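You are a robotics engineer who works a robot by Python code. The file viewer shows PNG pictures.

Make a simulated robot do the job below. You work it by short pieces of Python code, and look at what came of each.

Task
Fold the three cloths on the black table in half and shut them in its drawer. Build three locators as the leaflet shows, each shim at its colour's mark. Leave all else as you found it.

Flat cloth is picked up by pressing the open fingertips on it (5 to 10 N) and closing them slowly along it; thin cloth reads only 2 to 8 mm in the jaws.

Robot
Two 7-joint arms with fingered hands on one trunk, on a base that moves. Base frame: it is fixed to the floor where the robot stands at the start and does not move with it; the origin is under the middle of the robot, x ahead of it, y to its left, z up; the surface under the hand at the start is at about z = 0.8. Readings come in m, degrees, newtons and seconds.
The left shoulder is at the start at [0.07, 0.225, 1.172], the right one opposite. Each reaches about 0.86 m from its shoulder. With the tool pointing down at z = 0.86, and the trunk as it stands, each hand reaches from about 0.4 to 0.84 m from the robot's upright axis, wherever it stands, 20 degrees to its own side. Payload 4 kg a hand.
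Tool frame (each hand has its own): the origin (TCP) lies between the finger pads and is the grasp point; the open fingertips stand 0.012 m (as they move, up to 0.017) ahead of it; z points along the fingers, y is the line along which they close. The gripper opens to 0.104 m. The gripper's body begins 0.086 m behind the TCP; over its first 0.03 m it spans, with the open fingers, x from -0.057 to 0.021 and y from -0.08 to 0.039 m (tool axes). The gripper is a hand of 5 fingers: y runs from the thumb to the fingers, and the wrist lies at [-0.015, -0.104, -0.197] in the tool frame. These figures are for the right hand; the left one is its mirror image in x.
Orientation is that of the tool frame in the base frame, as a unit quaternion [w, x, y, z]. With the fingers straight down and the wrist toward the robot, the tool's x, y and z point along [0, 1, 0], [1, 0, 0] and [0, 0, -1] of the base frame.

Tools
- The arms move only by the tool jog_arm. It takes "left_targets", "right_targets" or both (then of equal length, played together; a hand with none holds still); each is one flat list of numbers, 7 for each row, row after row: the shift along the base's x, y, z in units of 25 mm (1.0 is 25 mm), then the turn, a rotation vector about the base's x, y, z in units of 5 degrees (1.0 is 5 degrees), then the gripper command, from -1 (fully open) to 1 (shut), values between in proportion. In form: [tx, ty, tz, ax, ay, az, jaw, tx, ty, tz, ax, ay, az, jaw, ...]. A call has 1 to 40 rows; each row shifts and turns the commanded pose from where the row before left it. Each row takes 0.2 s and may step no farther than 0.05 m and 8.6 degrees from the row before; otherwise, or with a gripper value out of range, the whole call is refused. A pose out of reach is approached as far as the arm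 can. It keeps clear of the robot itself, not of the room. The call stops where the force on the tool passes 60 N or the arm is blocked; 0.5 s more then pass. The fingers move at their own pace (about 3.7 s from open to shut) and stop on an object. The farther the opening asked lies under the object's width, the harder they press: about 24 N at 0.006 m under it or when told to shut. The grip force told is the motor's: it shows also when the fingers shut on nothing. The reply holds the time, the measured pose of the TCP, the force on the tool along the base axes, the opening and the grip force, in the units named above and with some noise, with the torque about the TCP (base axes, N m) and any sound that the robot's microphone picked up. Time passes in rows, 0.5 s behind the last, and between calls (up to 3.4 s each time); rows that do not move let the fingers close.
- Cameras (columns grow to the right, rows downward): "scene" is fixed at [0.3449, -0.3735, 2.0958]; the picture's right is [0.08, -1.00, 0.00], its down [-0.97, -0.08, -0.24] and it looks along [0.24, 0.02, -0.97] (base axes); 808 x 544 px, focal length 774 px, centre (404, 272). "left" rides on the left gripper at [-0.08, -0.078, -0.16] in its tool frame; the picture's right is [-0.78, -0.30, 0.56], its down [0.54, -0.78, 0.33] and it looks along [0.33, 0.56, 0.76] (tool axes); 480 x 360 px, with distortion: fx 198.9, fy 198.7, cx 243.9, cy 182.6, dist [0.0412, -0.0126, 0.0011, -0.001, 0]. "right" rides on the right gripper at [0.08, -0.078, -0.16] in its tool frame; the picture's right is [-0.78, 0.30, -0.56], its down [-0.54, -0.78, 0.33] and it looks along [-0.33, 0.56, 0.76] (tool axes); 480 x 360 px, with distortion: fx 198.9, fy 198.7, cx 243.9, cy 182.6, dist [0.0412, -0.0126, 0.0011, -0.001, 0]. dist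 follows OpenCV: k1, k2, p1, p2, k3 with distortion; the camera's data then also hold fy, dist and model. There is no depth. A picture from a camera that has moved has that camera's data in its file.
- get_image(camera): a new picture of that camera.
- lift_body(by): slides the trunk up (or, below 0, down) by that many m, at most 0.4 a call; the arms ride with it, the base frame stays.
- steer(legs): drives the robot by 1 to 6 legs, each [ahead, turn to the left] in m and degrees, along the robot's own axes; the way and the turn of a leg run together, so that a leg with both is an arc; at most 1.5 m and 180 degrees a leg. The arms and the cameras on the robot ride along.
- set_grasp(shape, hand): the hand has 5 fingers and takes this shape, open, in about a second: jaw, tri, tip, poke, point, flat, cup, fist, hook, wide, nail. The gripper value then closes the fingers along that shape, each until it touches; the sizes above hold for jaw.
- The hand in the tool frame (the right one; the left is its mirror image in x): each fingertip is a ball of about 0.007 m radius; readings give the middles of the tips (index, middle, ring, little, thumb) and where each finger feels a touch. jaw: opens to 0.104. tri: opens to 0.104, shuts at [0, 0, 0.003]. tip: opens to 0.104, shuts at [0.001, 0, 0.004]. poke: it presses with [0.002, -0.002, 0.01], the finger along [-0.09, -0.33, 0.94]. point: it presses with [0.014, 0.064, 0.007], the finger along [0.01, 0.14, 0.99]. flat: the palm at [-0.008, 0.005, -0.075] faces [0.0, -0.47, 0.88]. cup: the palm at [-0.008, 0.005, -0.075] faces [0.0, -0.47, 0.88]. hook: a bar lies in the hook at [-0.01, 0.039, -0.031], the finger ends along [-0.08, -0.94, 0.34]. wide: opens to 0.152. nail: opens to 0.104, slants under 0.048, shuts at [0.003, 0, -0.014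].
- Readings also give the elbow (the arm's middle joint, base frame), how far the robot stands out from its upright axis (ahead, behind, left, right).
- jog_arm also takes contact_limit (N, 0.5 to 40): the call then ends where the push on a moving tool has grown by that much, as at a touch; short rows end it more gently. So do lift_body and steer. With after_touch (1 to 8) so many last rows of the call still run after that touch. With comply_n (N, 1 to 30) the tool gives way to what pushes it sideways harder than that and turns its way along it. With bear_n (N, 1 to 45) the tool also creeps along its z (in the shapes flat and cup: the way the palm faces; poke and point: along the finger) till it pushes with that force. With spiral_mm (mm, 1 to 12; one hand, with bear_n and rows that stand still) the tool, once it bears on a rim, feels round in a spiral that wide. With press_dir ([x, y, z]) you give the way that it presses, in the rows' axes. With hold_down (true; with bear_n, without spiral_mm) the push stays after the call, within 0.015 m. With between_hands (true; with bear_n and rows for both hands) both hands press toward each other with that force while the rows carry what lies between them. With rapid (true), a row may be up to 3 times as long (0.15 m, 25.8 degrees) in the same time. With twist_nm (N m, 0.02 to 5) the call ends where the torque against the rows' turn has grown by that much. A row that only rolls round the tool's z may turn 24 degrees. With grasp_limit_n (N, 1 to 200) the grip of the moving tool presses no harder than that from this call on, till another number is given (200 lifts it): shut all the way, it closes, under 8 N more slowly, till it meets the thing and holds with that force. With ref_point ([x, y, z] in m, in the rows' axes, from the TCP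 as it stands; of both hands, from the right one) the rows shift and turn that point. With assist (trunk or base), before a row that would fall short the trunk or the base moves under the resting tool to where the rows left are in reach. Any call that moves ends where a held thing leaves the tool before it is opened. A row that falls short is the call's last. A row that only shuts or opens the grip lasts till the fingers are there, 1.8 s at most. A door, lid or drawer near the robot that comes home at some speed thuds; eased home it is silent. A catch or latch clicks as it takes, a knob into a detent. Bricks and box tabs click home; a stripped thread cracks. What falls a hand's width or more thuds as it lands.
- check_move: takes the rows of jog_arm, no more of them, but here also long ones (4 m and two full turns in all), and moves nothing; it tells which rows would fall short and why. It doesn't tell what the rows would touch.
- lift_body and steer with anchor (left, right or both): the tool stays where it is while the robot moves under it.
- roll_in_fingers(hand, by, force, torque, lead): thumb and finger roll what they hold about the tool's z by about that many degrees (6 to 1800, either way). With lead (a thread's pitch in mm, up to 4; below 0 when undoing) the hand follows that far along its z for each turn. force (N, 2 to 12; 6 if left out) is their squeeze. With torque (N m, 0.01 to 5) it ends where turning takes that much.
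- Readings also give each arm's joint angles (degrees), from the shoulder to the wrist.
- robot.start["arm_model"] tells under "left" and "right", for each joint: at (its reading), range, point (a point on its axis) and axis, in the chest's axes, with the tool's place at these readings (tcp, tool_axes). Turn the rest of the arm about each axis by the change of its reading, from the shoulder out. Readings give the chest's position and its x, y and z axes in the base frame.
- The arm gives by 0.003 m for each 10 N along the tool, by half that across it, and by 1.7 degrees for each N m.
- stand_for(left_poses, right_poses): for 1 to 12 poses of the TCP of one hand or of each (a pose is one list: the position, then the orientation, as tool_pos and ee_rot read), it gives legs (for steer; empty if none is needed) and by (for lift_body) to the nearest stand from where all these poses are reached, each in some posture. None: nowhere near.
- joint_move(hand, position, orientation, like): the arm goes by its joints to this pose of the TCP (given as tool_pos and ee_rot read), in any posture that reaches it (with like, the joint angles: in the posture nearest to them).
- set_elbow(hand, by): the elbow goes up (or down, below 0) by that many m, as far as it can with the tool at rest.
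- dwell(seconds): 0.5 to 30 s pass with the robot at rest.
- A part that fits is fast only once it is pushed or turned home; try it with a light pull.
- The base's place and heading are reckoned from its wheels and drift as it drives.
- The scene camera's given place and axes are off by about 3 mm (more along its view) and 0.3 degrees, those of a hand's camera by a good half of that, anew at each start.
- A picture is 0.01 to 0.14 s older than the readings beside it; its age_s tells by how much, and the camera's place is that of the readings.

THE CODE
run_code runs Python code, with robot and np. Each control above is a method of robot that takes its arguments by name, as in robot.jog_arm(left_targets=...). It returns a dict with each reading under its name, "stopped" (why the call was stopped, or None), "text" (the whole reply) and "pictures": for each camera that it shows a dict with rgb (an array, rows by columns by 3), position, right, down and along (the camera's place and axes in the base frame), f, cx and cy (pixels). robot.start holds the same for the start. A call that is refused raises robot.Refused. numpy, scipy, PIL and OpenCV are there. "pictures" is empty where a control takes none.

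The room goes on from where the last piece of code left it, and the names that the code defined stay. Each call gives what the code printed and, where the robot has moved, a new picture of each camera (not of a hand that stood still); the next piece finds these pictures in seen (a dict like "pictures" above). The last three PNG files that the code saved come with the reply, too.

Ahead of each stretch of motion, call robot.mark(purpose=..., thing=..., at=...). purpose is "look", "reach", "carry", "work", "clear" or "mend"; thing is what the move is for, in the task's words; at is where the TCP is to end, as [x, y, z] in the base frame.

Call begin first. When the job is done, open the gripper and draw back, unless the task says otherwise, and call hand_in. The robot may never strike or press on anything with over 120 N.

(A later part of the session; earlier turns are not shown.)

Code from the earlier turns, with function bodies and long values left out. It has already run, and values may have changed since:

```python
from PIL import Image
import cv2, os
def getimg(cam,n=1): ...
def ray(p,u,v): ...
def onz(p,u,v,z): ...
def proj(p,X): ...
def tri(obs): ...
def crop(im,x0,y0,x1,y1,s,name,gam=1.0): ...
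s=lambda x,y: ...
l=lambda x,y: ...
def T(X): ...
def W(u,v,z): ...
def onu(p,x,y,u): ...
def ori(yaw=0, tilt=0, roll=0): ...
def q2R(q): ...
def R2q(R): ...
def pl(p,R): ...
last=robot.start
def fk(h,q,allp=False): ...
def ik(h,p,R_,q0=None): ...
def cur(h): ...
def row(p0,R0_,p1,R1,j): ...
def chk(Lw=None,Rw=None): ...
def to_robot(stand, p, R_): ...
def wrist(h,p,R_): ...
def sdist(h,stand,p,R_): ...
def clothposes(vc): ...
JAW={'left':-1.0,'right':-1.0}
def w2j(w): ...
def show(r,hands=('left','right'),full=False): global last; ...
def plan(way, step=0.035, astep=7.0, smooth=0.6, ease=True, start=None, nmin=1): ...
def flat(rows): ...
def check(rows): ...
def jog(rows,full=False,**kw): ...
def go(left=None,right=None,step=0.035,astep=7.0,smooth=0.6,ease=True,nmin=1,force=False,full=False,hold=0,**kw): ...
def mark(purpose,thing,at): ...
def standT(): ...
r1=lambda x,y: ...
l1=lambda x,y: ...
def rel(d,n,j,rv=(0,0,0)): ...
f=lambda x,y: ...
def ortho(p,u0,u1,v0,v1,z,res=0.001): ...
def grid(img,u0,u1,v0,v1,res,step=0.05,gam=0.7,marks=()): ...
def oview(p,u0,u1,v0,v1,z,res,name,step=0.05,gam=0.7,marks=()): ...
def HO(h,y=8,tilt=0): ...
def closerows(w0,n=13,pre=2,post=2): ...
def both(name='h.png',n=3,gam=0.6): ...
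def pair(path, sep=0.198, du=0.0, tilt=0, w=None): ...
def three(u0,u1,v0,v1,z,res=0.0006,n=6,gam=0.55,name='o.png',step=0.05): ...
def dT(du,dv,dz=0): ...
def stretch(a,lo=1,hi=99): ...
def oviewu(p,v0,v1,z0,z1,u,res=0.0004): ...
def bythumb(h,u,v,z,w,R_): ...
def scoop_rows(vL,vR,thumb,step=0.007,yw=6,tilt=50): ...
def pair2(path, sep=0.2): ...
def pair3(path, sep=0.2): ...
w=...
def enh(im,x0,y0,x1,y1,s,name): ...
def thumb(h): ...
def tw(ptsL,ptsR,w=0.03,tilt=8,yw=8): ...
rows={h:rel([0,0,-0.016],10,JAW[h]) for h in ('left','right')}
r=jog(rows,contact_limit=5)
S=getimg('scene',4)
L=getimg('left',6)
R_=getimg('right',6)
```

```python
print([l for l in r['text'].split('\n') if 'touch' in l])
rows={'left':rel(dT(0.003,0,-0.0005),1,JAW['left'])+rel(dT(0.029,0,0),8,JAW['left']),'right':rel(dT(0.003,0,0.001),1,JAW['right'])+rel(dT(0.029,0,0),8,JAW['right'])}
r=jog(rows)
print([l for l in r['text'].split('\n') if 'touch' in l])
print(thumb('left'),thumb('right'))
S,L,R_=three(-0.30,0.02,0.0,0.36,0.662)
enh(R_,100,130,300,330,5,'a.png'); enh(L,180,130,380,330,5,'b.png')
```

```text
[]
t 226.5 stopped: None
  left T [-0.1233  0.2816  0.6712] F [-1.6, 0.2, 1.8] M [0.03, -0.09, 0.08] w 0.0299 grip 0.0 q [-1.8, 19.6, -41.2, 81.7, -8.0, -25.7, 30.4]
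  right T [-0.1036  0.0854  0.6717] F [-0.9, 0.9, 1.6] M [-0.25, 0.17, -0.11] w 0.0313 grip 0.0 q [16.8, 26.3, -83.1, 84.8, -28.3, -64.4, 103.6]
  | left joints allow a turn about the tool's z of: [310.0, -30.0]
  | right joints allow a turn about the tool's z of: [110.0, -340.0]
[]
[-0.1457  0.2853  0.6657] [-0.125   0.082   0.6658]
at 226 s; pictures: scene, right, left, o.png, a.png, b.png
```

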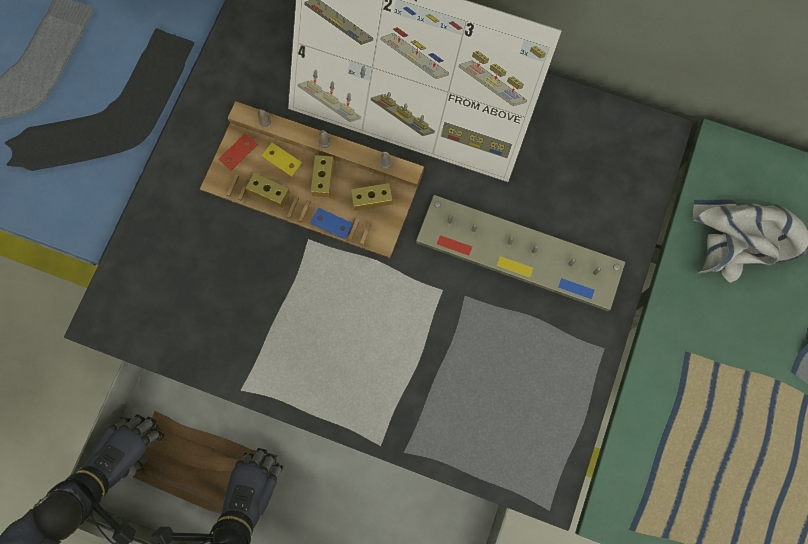

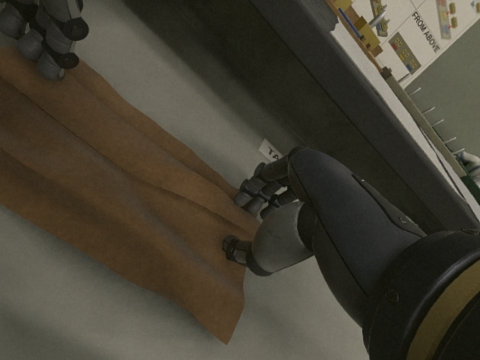

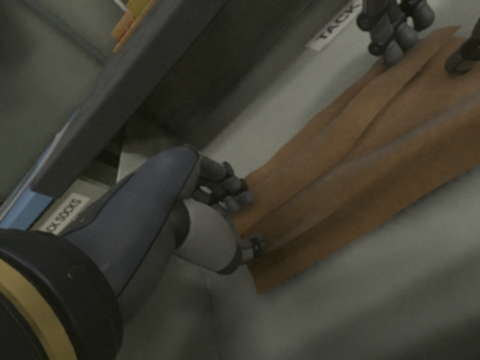

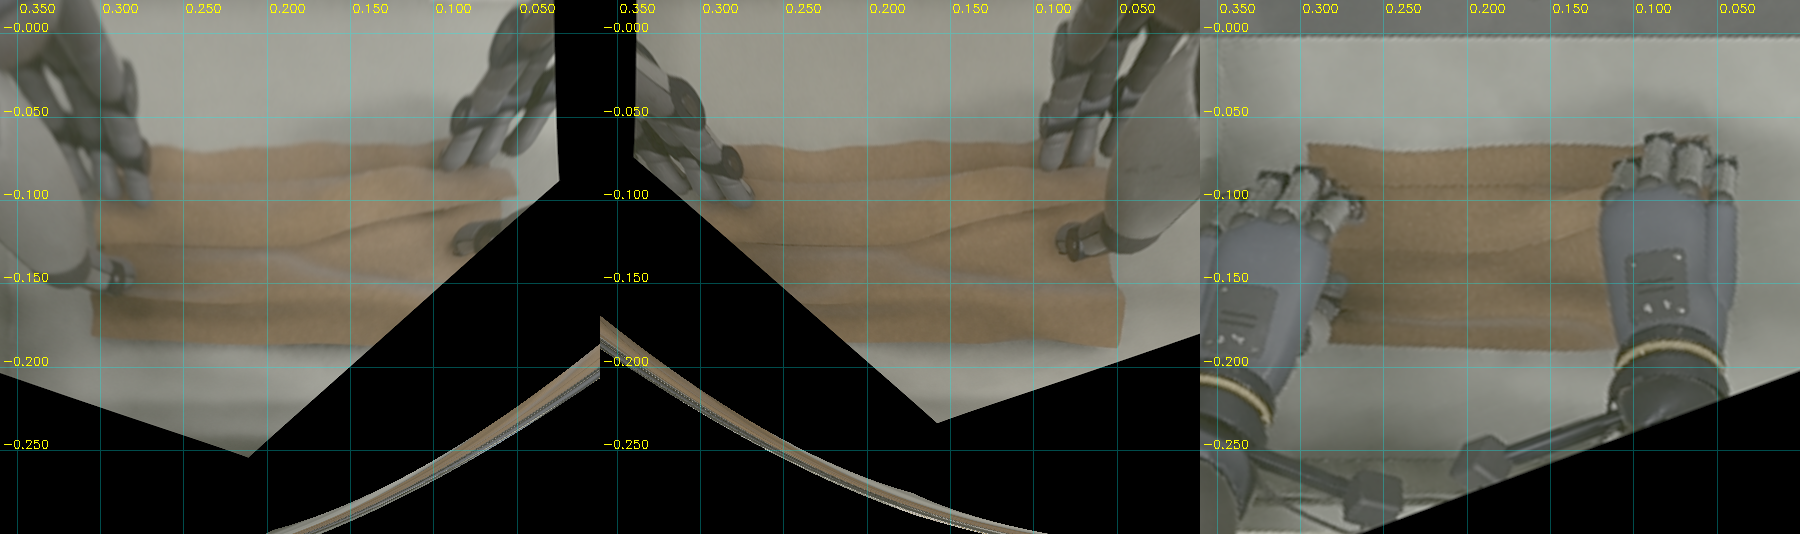

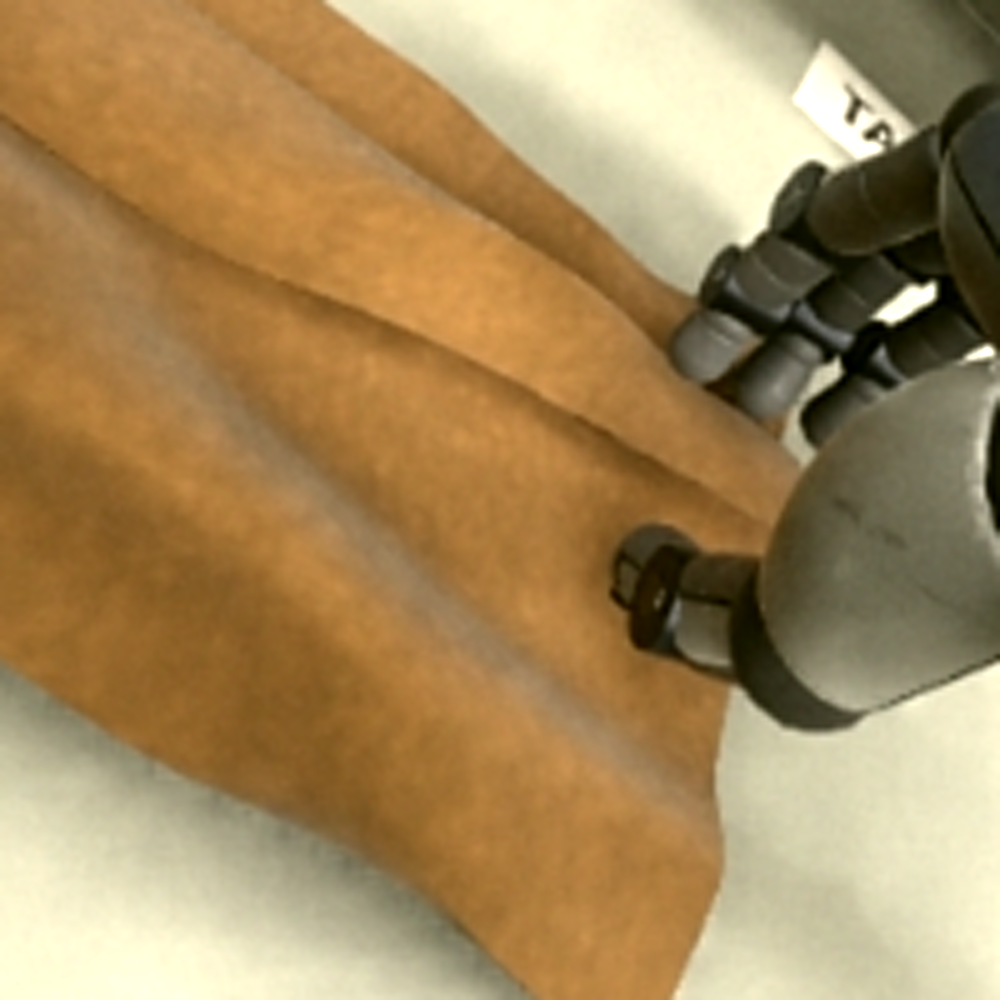

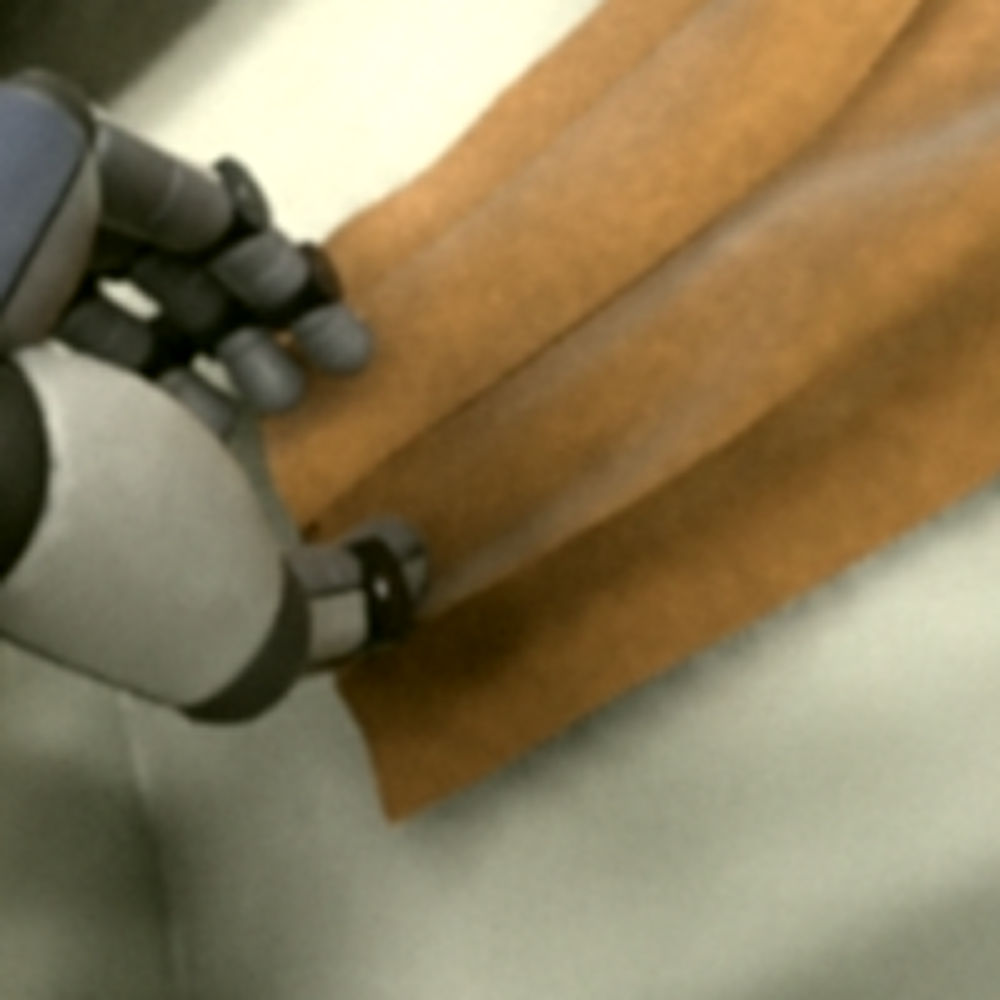

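```python
def bt(h,u,v,z,w,tilt,yw=10): return bythumb(h,u,v,z,w,HO(h,yw,tilt))
TH={'left':(-0.160,0.281),'right':(-0.139,0.086)}
way={}
for h in TH:
    t0=thumb(h); u,v=TH[h]
    way[h]=[bt(h,t0[0]-0.002,t0[1],0.680,0.022,9),bt(h,u,v,0.684,0.003,10),bt(h,u,v,0.672,0.0,10),bt(h,u,v,0.6645,0.0,10)]
r=go(**way,step=0.006,hold=2,smooth=0.3)
for h in TH:
    p,R2=cur(h); print(h,[T(p+R2.apply(x)) for x in last[h+'_fingertips']])
S,L,R_=three(-0.30,0.02,0.0,0.36,0.662)
enh(R_,100,130,300,330,5,'a.png'); enh(L,180,130,380,330,5,'b.png')
```

```text
t 229.7 stopped: None
  left T [-0.1535  0.2802  0.6688] F [-1.1, -0.2, 1.9] M [0.11, -0.22, 0.12] w 0.0 grip 23.8 q [-7.9, 20.6, -38.5, 84.3, -12.5, -20.6, 30.5]
  right T [-0.1325  0.0876  0.6687] F [0.5, -0.2, 1.6] M [0.08, 0.22, 0.01] w 0.0 grip 23.8 q [14.0, 26.1, -85.0, 85.6, -34.1, -65.6, 106.9]
  | left_mean force: [-1.64, -0.16, 1.94]
  | right_mean force: [0.69, -0.07, 1.87]
  | left joints allow a turn about the tool's z of: [300.0, -30.0]
  | right joints allow a turn about the tool's z of: [120.0, -340.0]
left [array([-0.1511,  0.2726,  0.6651]), array([-0.1523,  0.2881,  0.6637]), array([-0.149 ,  0.3077,  0.668 ]), array([-0.1471,  0.3231,  0.6813]), array([-0.1552,  0.2796,  0.6644])]
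right [array([-0.1282,  0.0946,  0.6663]), array([-0.1265,  0.077 ,  0.6665]), array([-0.128 ,  0.0611,  0.669 ]), array([-0.1251,  0.0447,  0.6805]), array([-0.1312,  0.0864,  0.6678])]
at 230 s; pictures: scene, right, left, o.png, a.png, b.png
```

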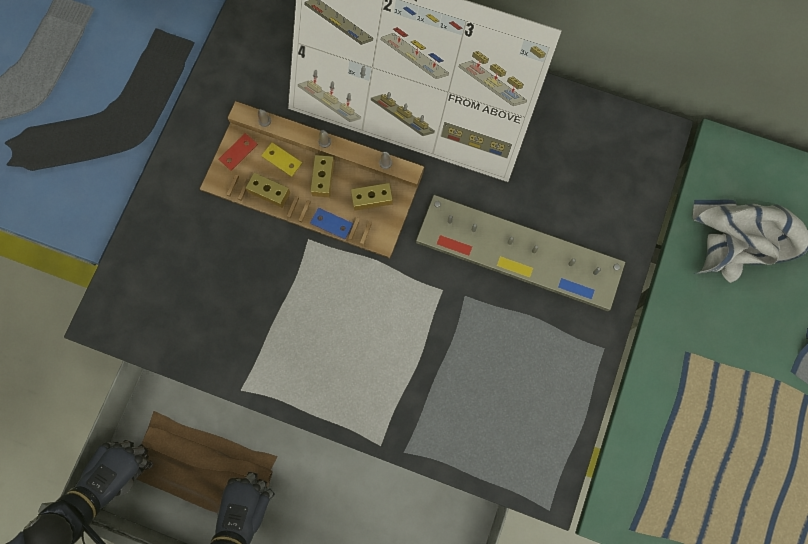

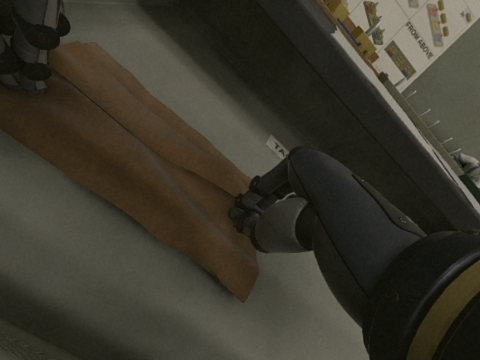

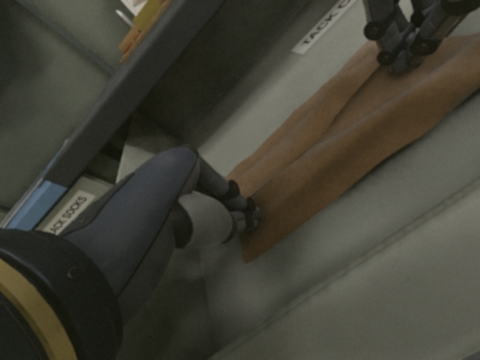

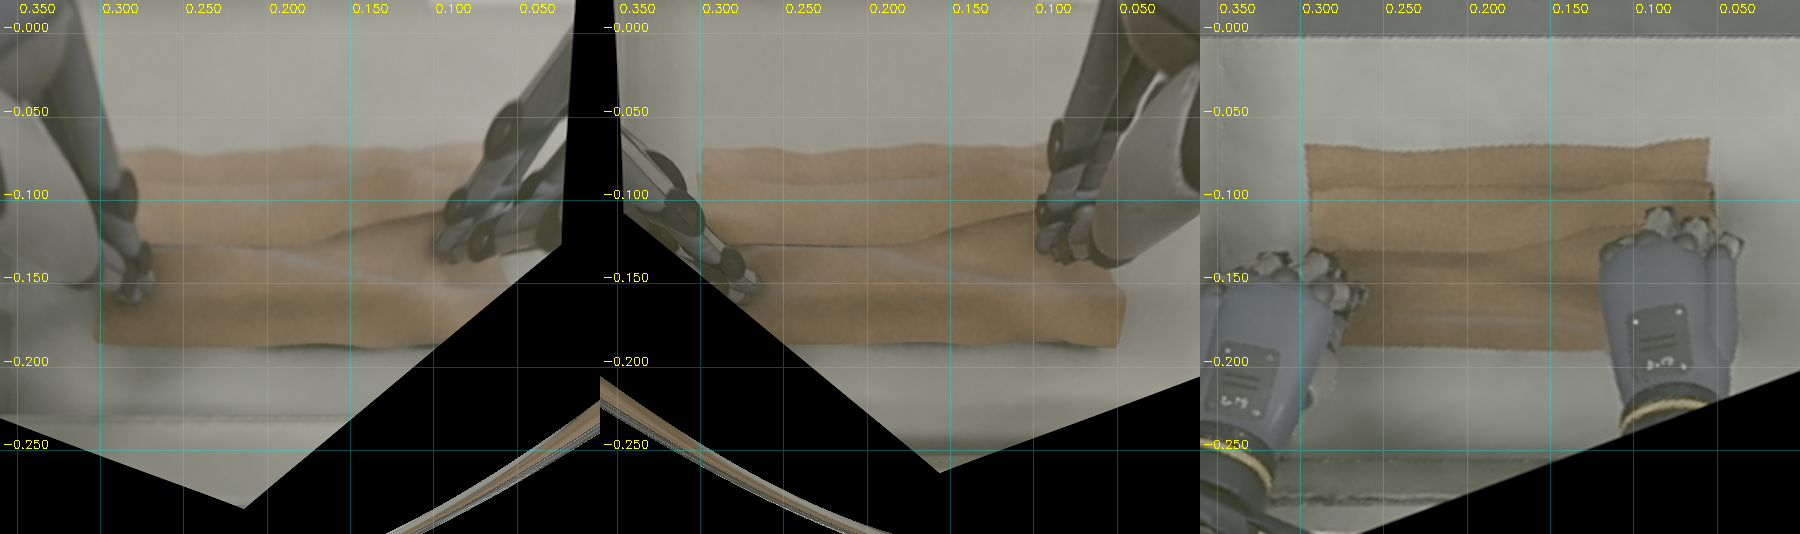

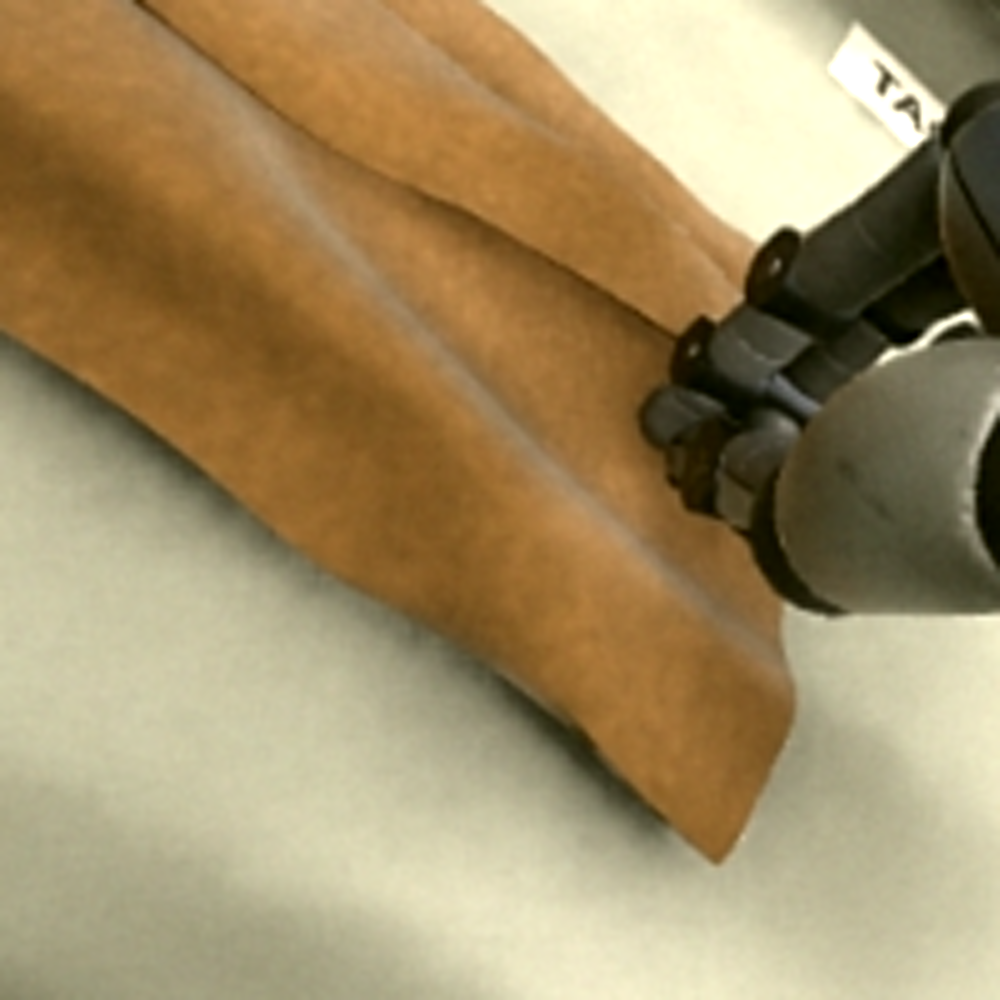

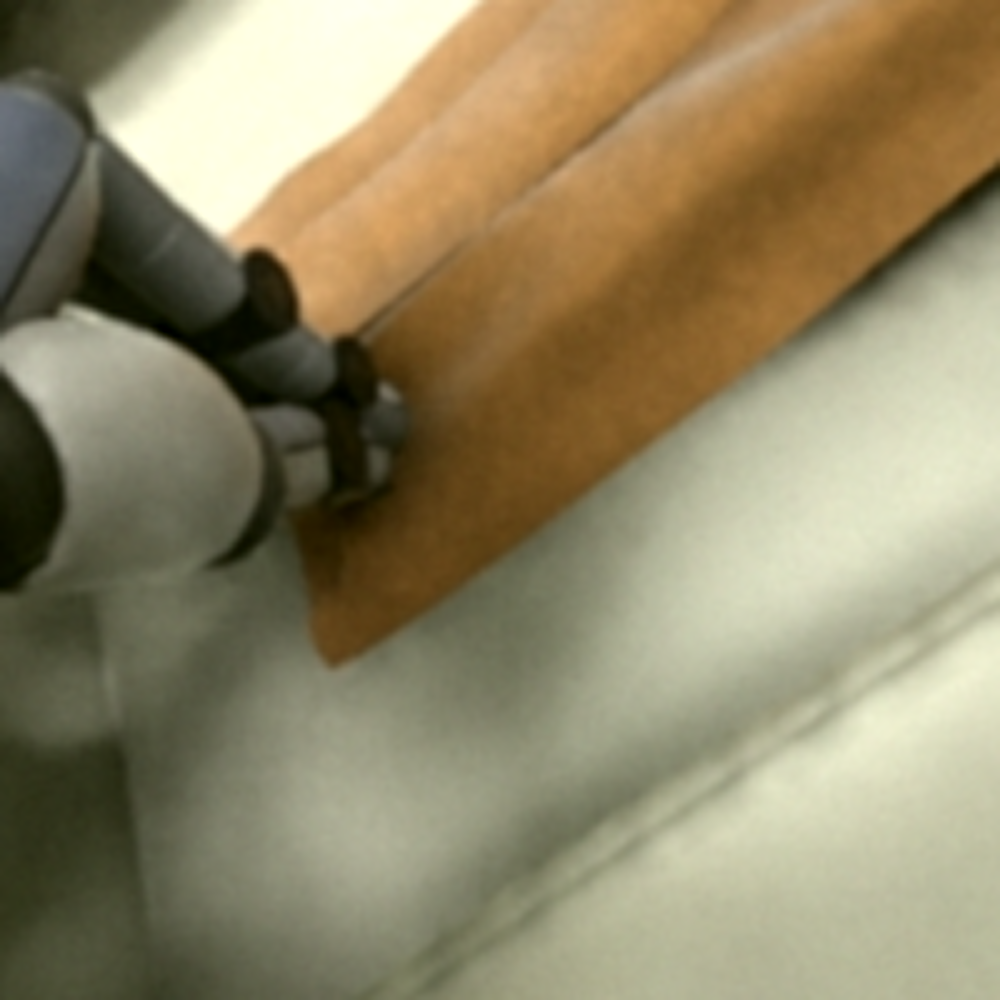

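```python
ZH={'left':0.6635,'right':0.6648}
def brush_rows(ws,tilts):
    out={}
    for h in TH:
        p,R2=cur(h); rows=[]
        for w,t in zip(ws,tilts):
            p2,R3,_=bt(h,TH[h][0],TH[h][1],ZH[h],w,t)
            rows.append(row(p,R2,p2,R3,w2j(w))); p,R2=p2,R3
        out[h]=rows
    return out
ws=[0.004,0.008,0.013,0.018,0.023,0.028,0.033,0.038,0.043,0.043]
tl=list(np.interp(ws,[0,0.012,0.03,0.06],[10,7,4.7,3.5]))
r=jog(brush_rows(ws,tl))
for h in TH:
    p,R2=cur(h); print(h,[T(p+R2.apply(x)) for x in last[h+'_fingertips']])
S,L,R_=three(-0.30,0.02,0.0,0.36,0.662)
enh(R_,100,110,300,310,5,'a.png'); enh(L,180,110,380,310,5,'b.png')
```

```text
t 232.2 stopped: None
  left T [-0.1323  0.2757  0.6675] F [-1.2, 0.2, 1.1] M [0.05, -0.28, 0.15] w 0.0329 grip 8.5 q [-0.1, 20.6, -44.1, 82.3, -3.7, -29.4, 28.3]
  right T [-0.1114  0.0909  0.6694] F [-0.2, 1.3, -0.4] M [-0.26, 0.1, -0.04] w 0.0334 grip 0.2 q [17.2, 26.4, -82.6, 85.6, -23.7, -62.7, 100.0]
  | left joints allow a turn about the tool's z of: [40.0, -40.0]
  | right joints allow a turn about the tool's z of: [110.0, -340.0]
left [array([-0.1172,  0.2668,  0.6672]), array([-0.1084,  0.2821,  0.6666]), array([-0.1045,  0.2995,  0.6687]), array([-0.1022,  0.3134,  0.6809]), array([-0.1441,  0.2771,  0.6678])]
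right [array([-0.094 ,  0.101 ,  0.6692]), array([-0.0865,  0.0835,  0.6682]), array([-0.085 ,  0.0687,  0.6718]), array([-0.0802,  0.0524,  0.6831]), array([-0.1249,  0.0891,  0.6687])]
at 233 s; pictures: scene, right, left, o.png, a.png, b.png
```

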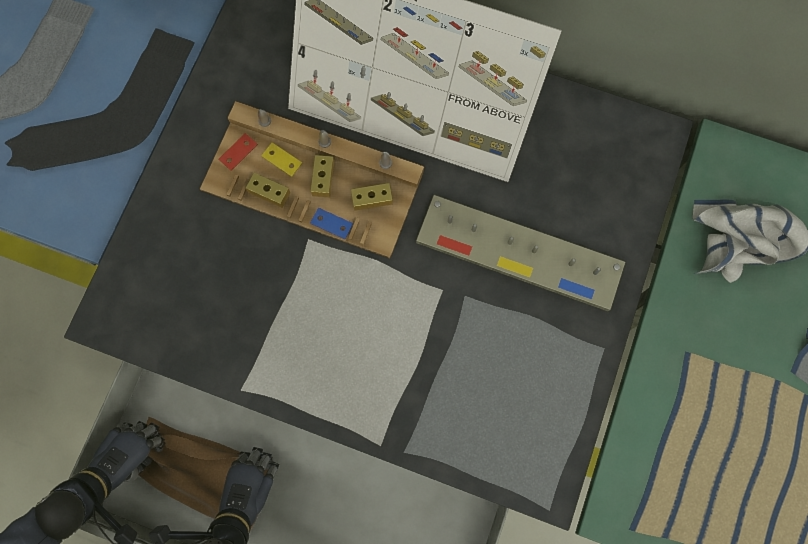

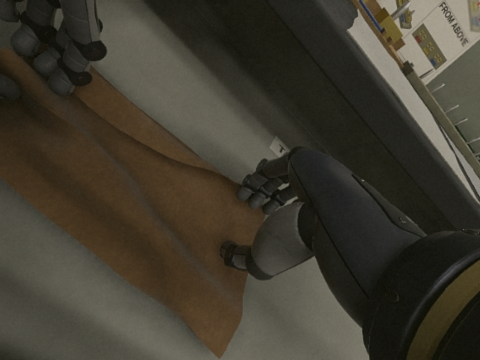

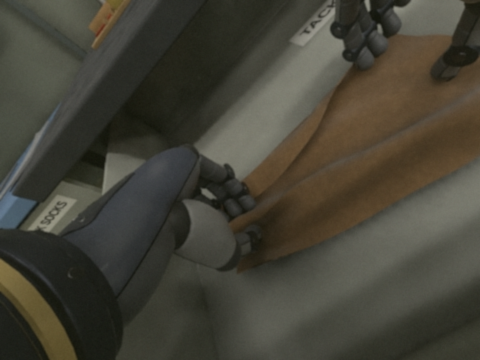

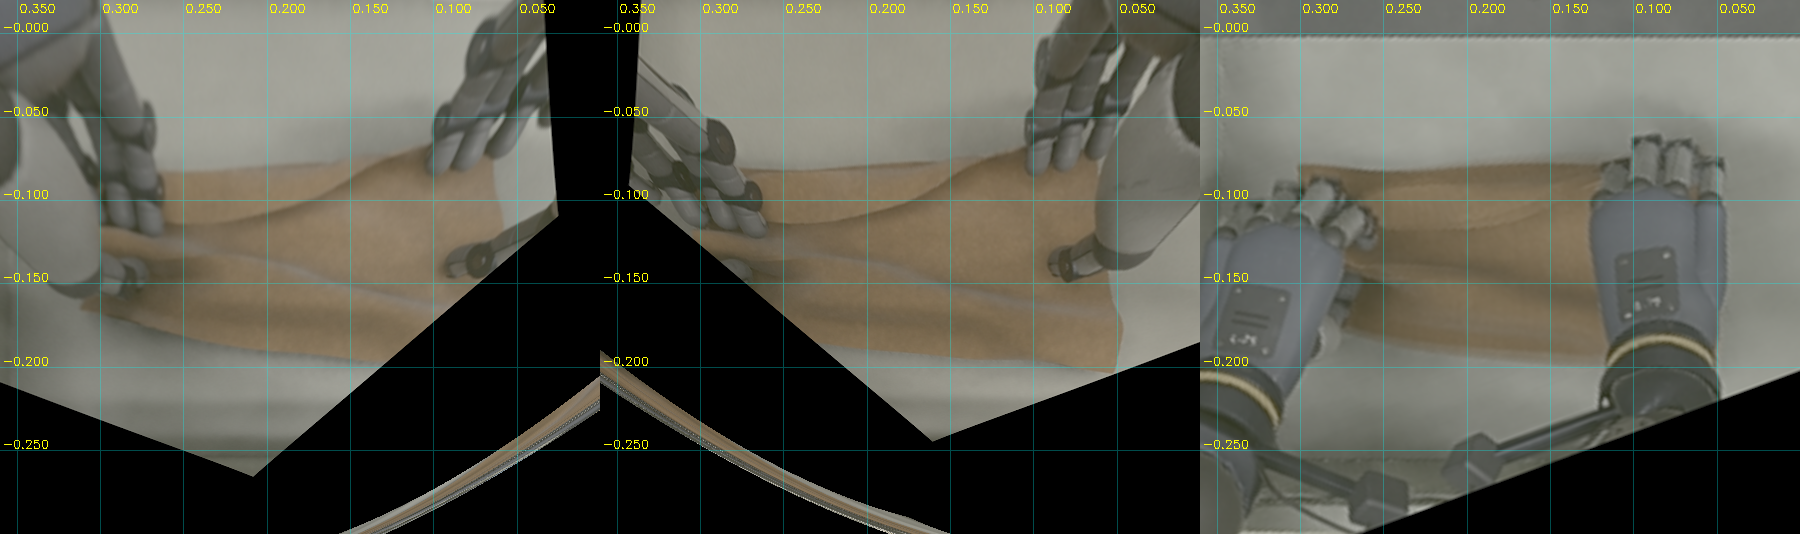

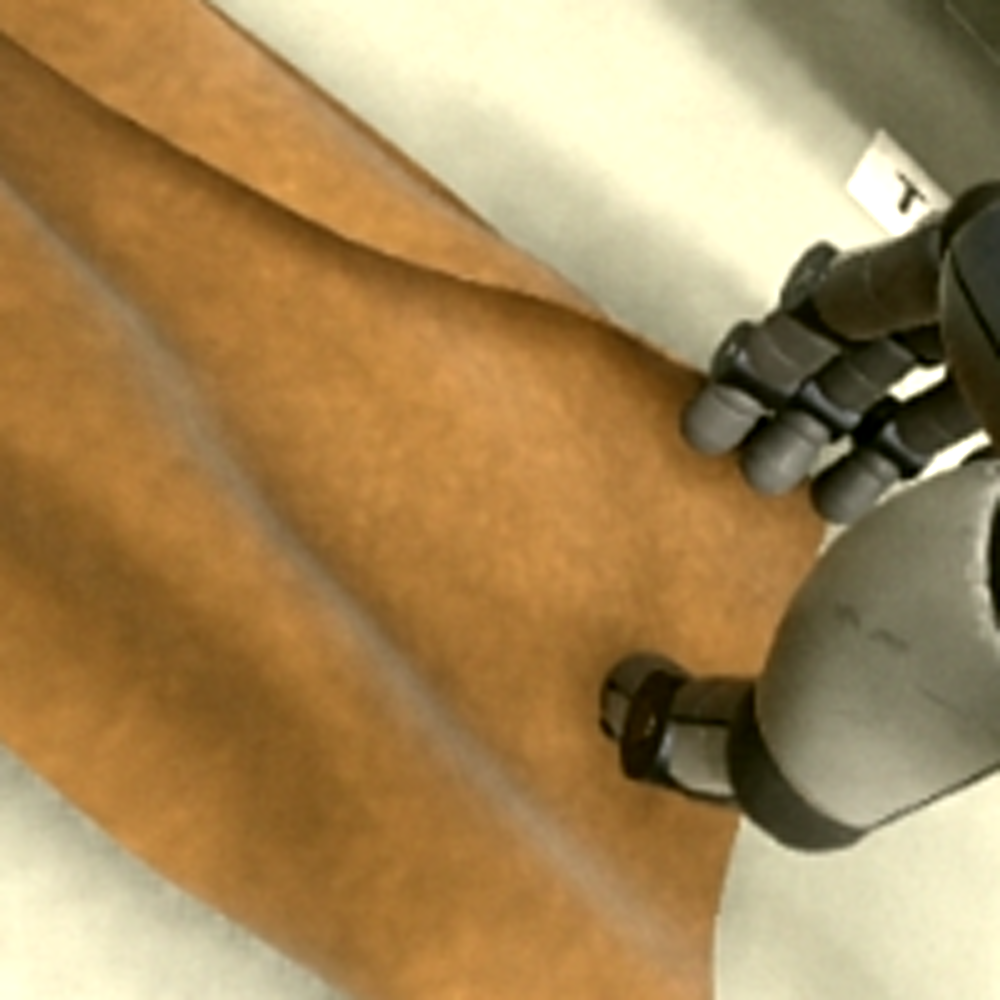

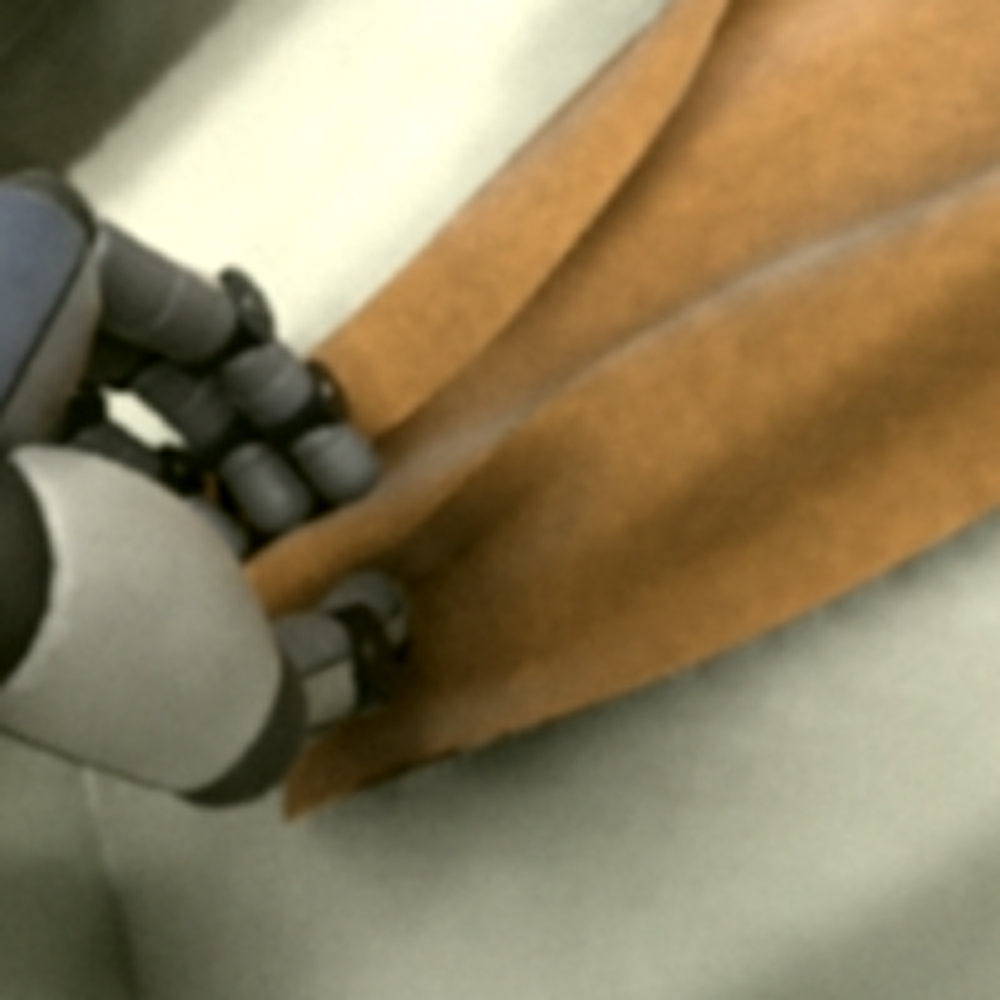

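```python
g=robot.get_image(camera='left'); print(g['text'][:1800])
```

```text
taken
at 233 s; pictures: none, as the robot has not moved
```

```python
ws=[0.048,0.053,0.058,0.063,0.068,0.073,0.078,0.083,0.088,0.088,0.088,0.088]
rows={}
h='left'; p,R2=cur(h); rows[h]=[]
for i,w in enumerate(ws):
    wl=min(w-0.008,0.088) if i<9 else 0.08+0.004*min(i-8,2)
    p2,R3,_=bt(h,-0.165,0.281,0.6645,wl,3.6)
    rows[h].append(row(p,R2,p2,R3,w2j(w))); p,R2=p2,R3
h='right'; p,R2=cur(h); rows[h]=[]
for i,w in enumerate(ws):
    w=min(w,0.066); wl=min(ws[i]-0.008,0.066)
    p2,R3,_=bt(h,-0.139,0.086,0.6652,wl,4.5)
    rows[h].append(row(p,R2,p2,R3,w2j(w))); p,R2=p2,R3
r=jog(rows)
for h in TH:
    p,R2=cur(h); print(h,[T(p+R2.apply(x)) for x in last[h+'_fingertips']])
S,L,R_=three(-0.30,0.02,0.0,0.36,0.662)
both()
```

```text
t 235.5 stopped: None
  left T [-0.1148  0.2721  0.6714] F [-1.3, 0.2, -0.3] M [-0.02, -0.1, 0.12] w 0.0869 grip 0.0 q [2.2, 19.1, -44.5, 80.6, -3.0, -30.5, 27.6]
  right T [-0.0997  0.0932  0.6715] F [-2.5, 0.9, 1.6] M [-0.24, -0.09, -0.1] w 0.063 grip 0.1 q [19.0, 26.2, -83.2, 84.7, -22.2, -62.1, 100.0]
  | left joints allow a turn about the tool's z of: [40.0, -40.0]
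  | right joints allow a turn about the tool's z of: [110.0, -340.0]
left [array([-0.0652,  0.2574,  0.6716]), array([-0.0626,  0.2746,  0.6709]), array([-0.0586,  0.2909,  0.6748]), array([-0.0604,  0.3051,  0.6911]), array([-0.1655,  0.2802,  0.6646])]
right [array([-0.0617,  0.1056,  0.6711]), array([-0.0581,  0.0894,  0.6708]), array([-0.0561,  0.0727,  0.6744]), array([-0.0541,  0.0583,  0.6876]), array([-0.1402,  0.087 ,  0.6665])]
at 236 s; pictures: scene, right, left, o.png, h.png
```

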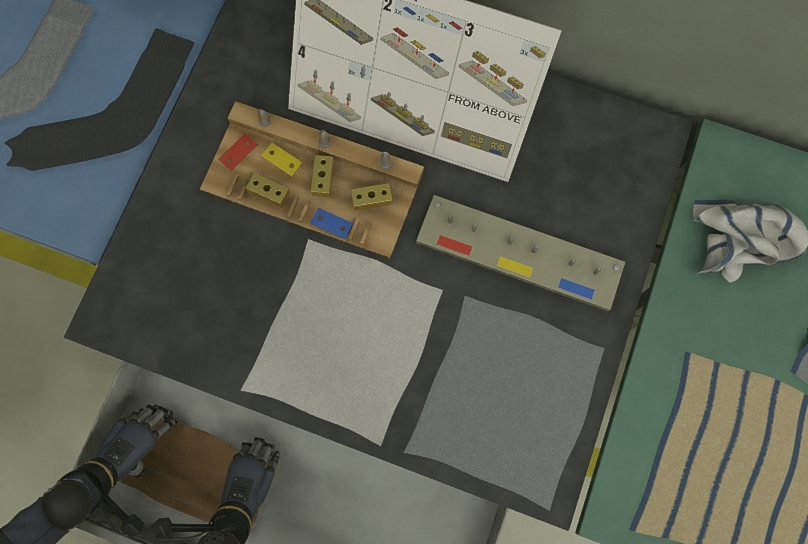

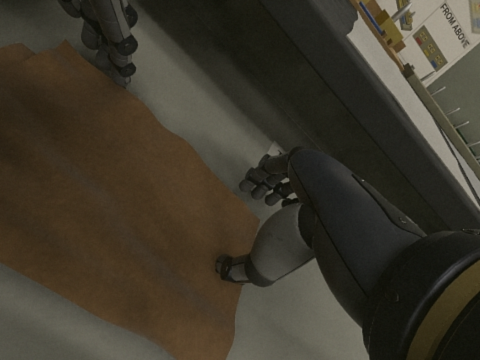

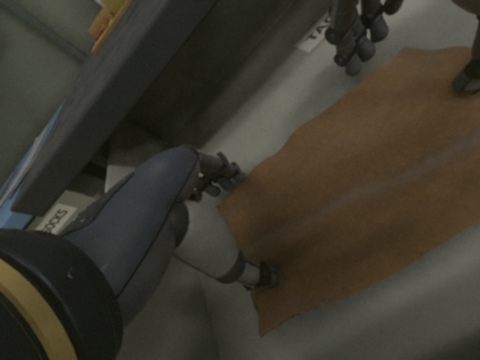

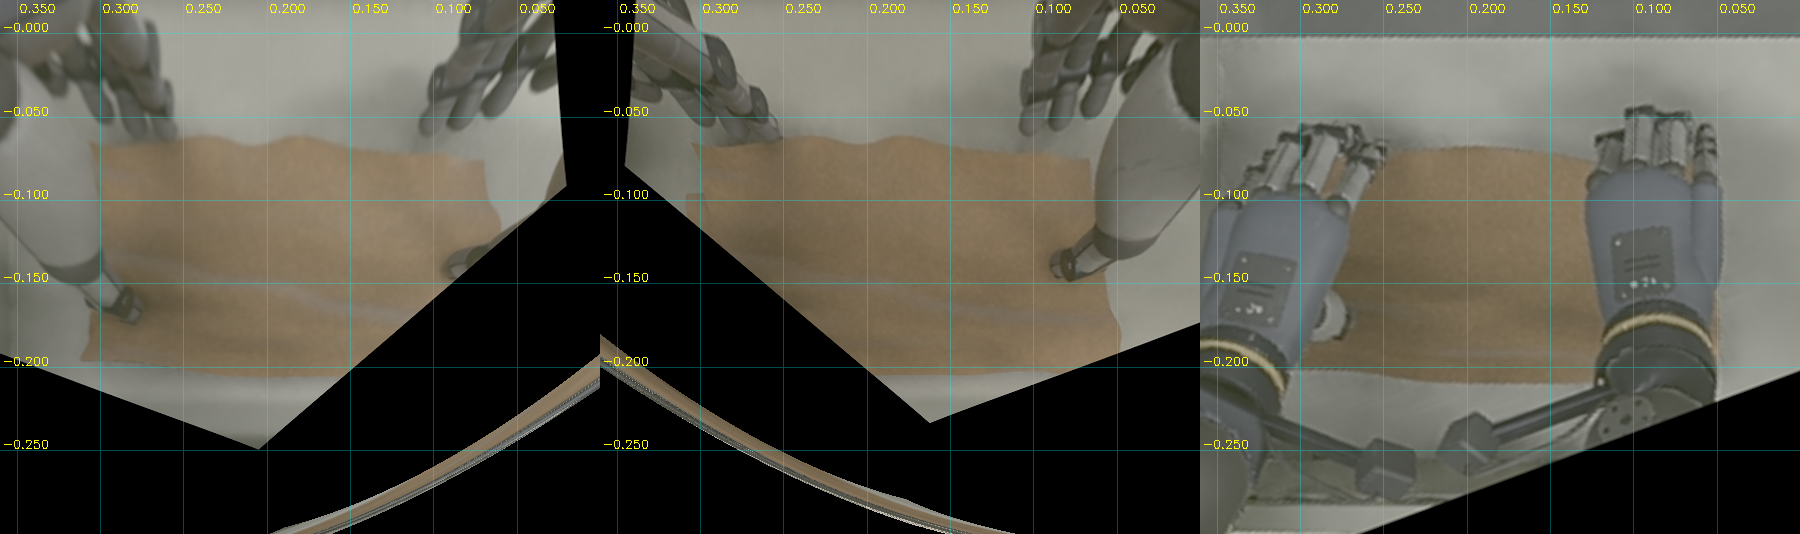

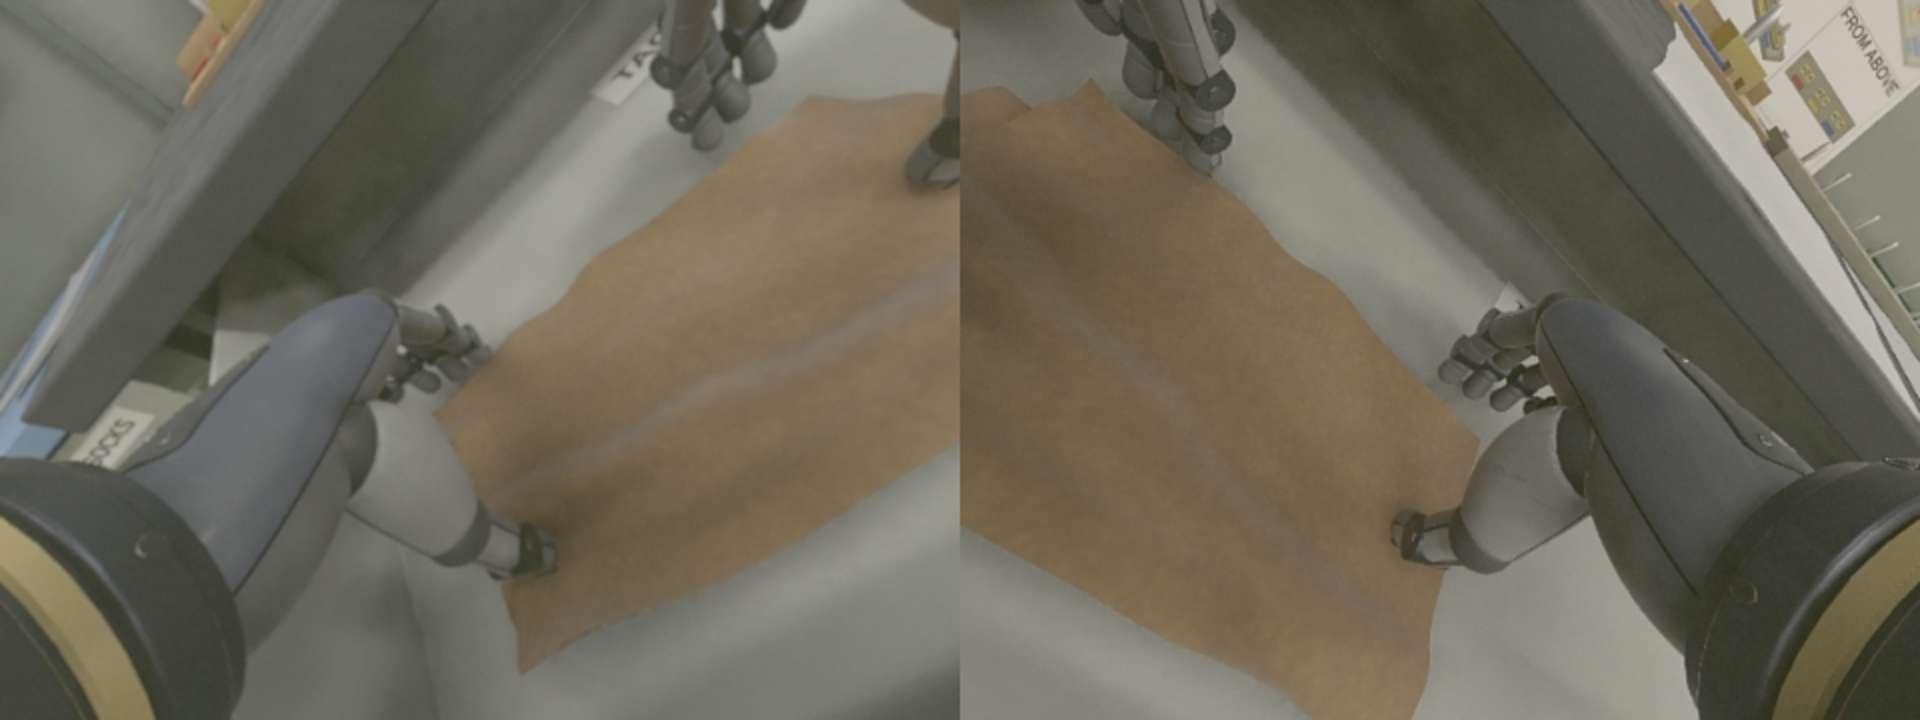

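```python
print(standT(), last['trunk travel left (down, up)'], last['stands out'])
S=getimg('scene',6)
oview(S,-0.02,0.36,-0.45,0.16,0.803,0.0005,'a.png')
```

```text
(np.float64(-0.4945), np.float64(0.0839), np.float64(15.52)) [-0.799, 0.141] [0.49, 0.27, 0.4, 0.42]
at 236 s; pictures: a.png
```

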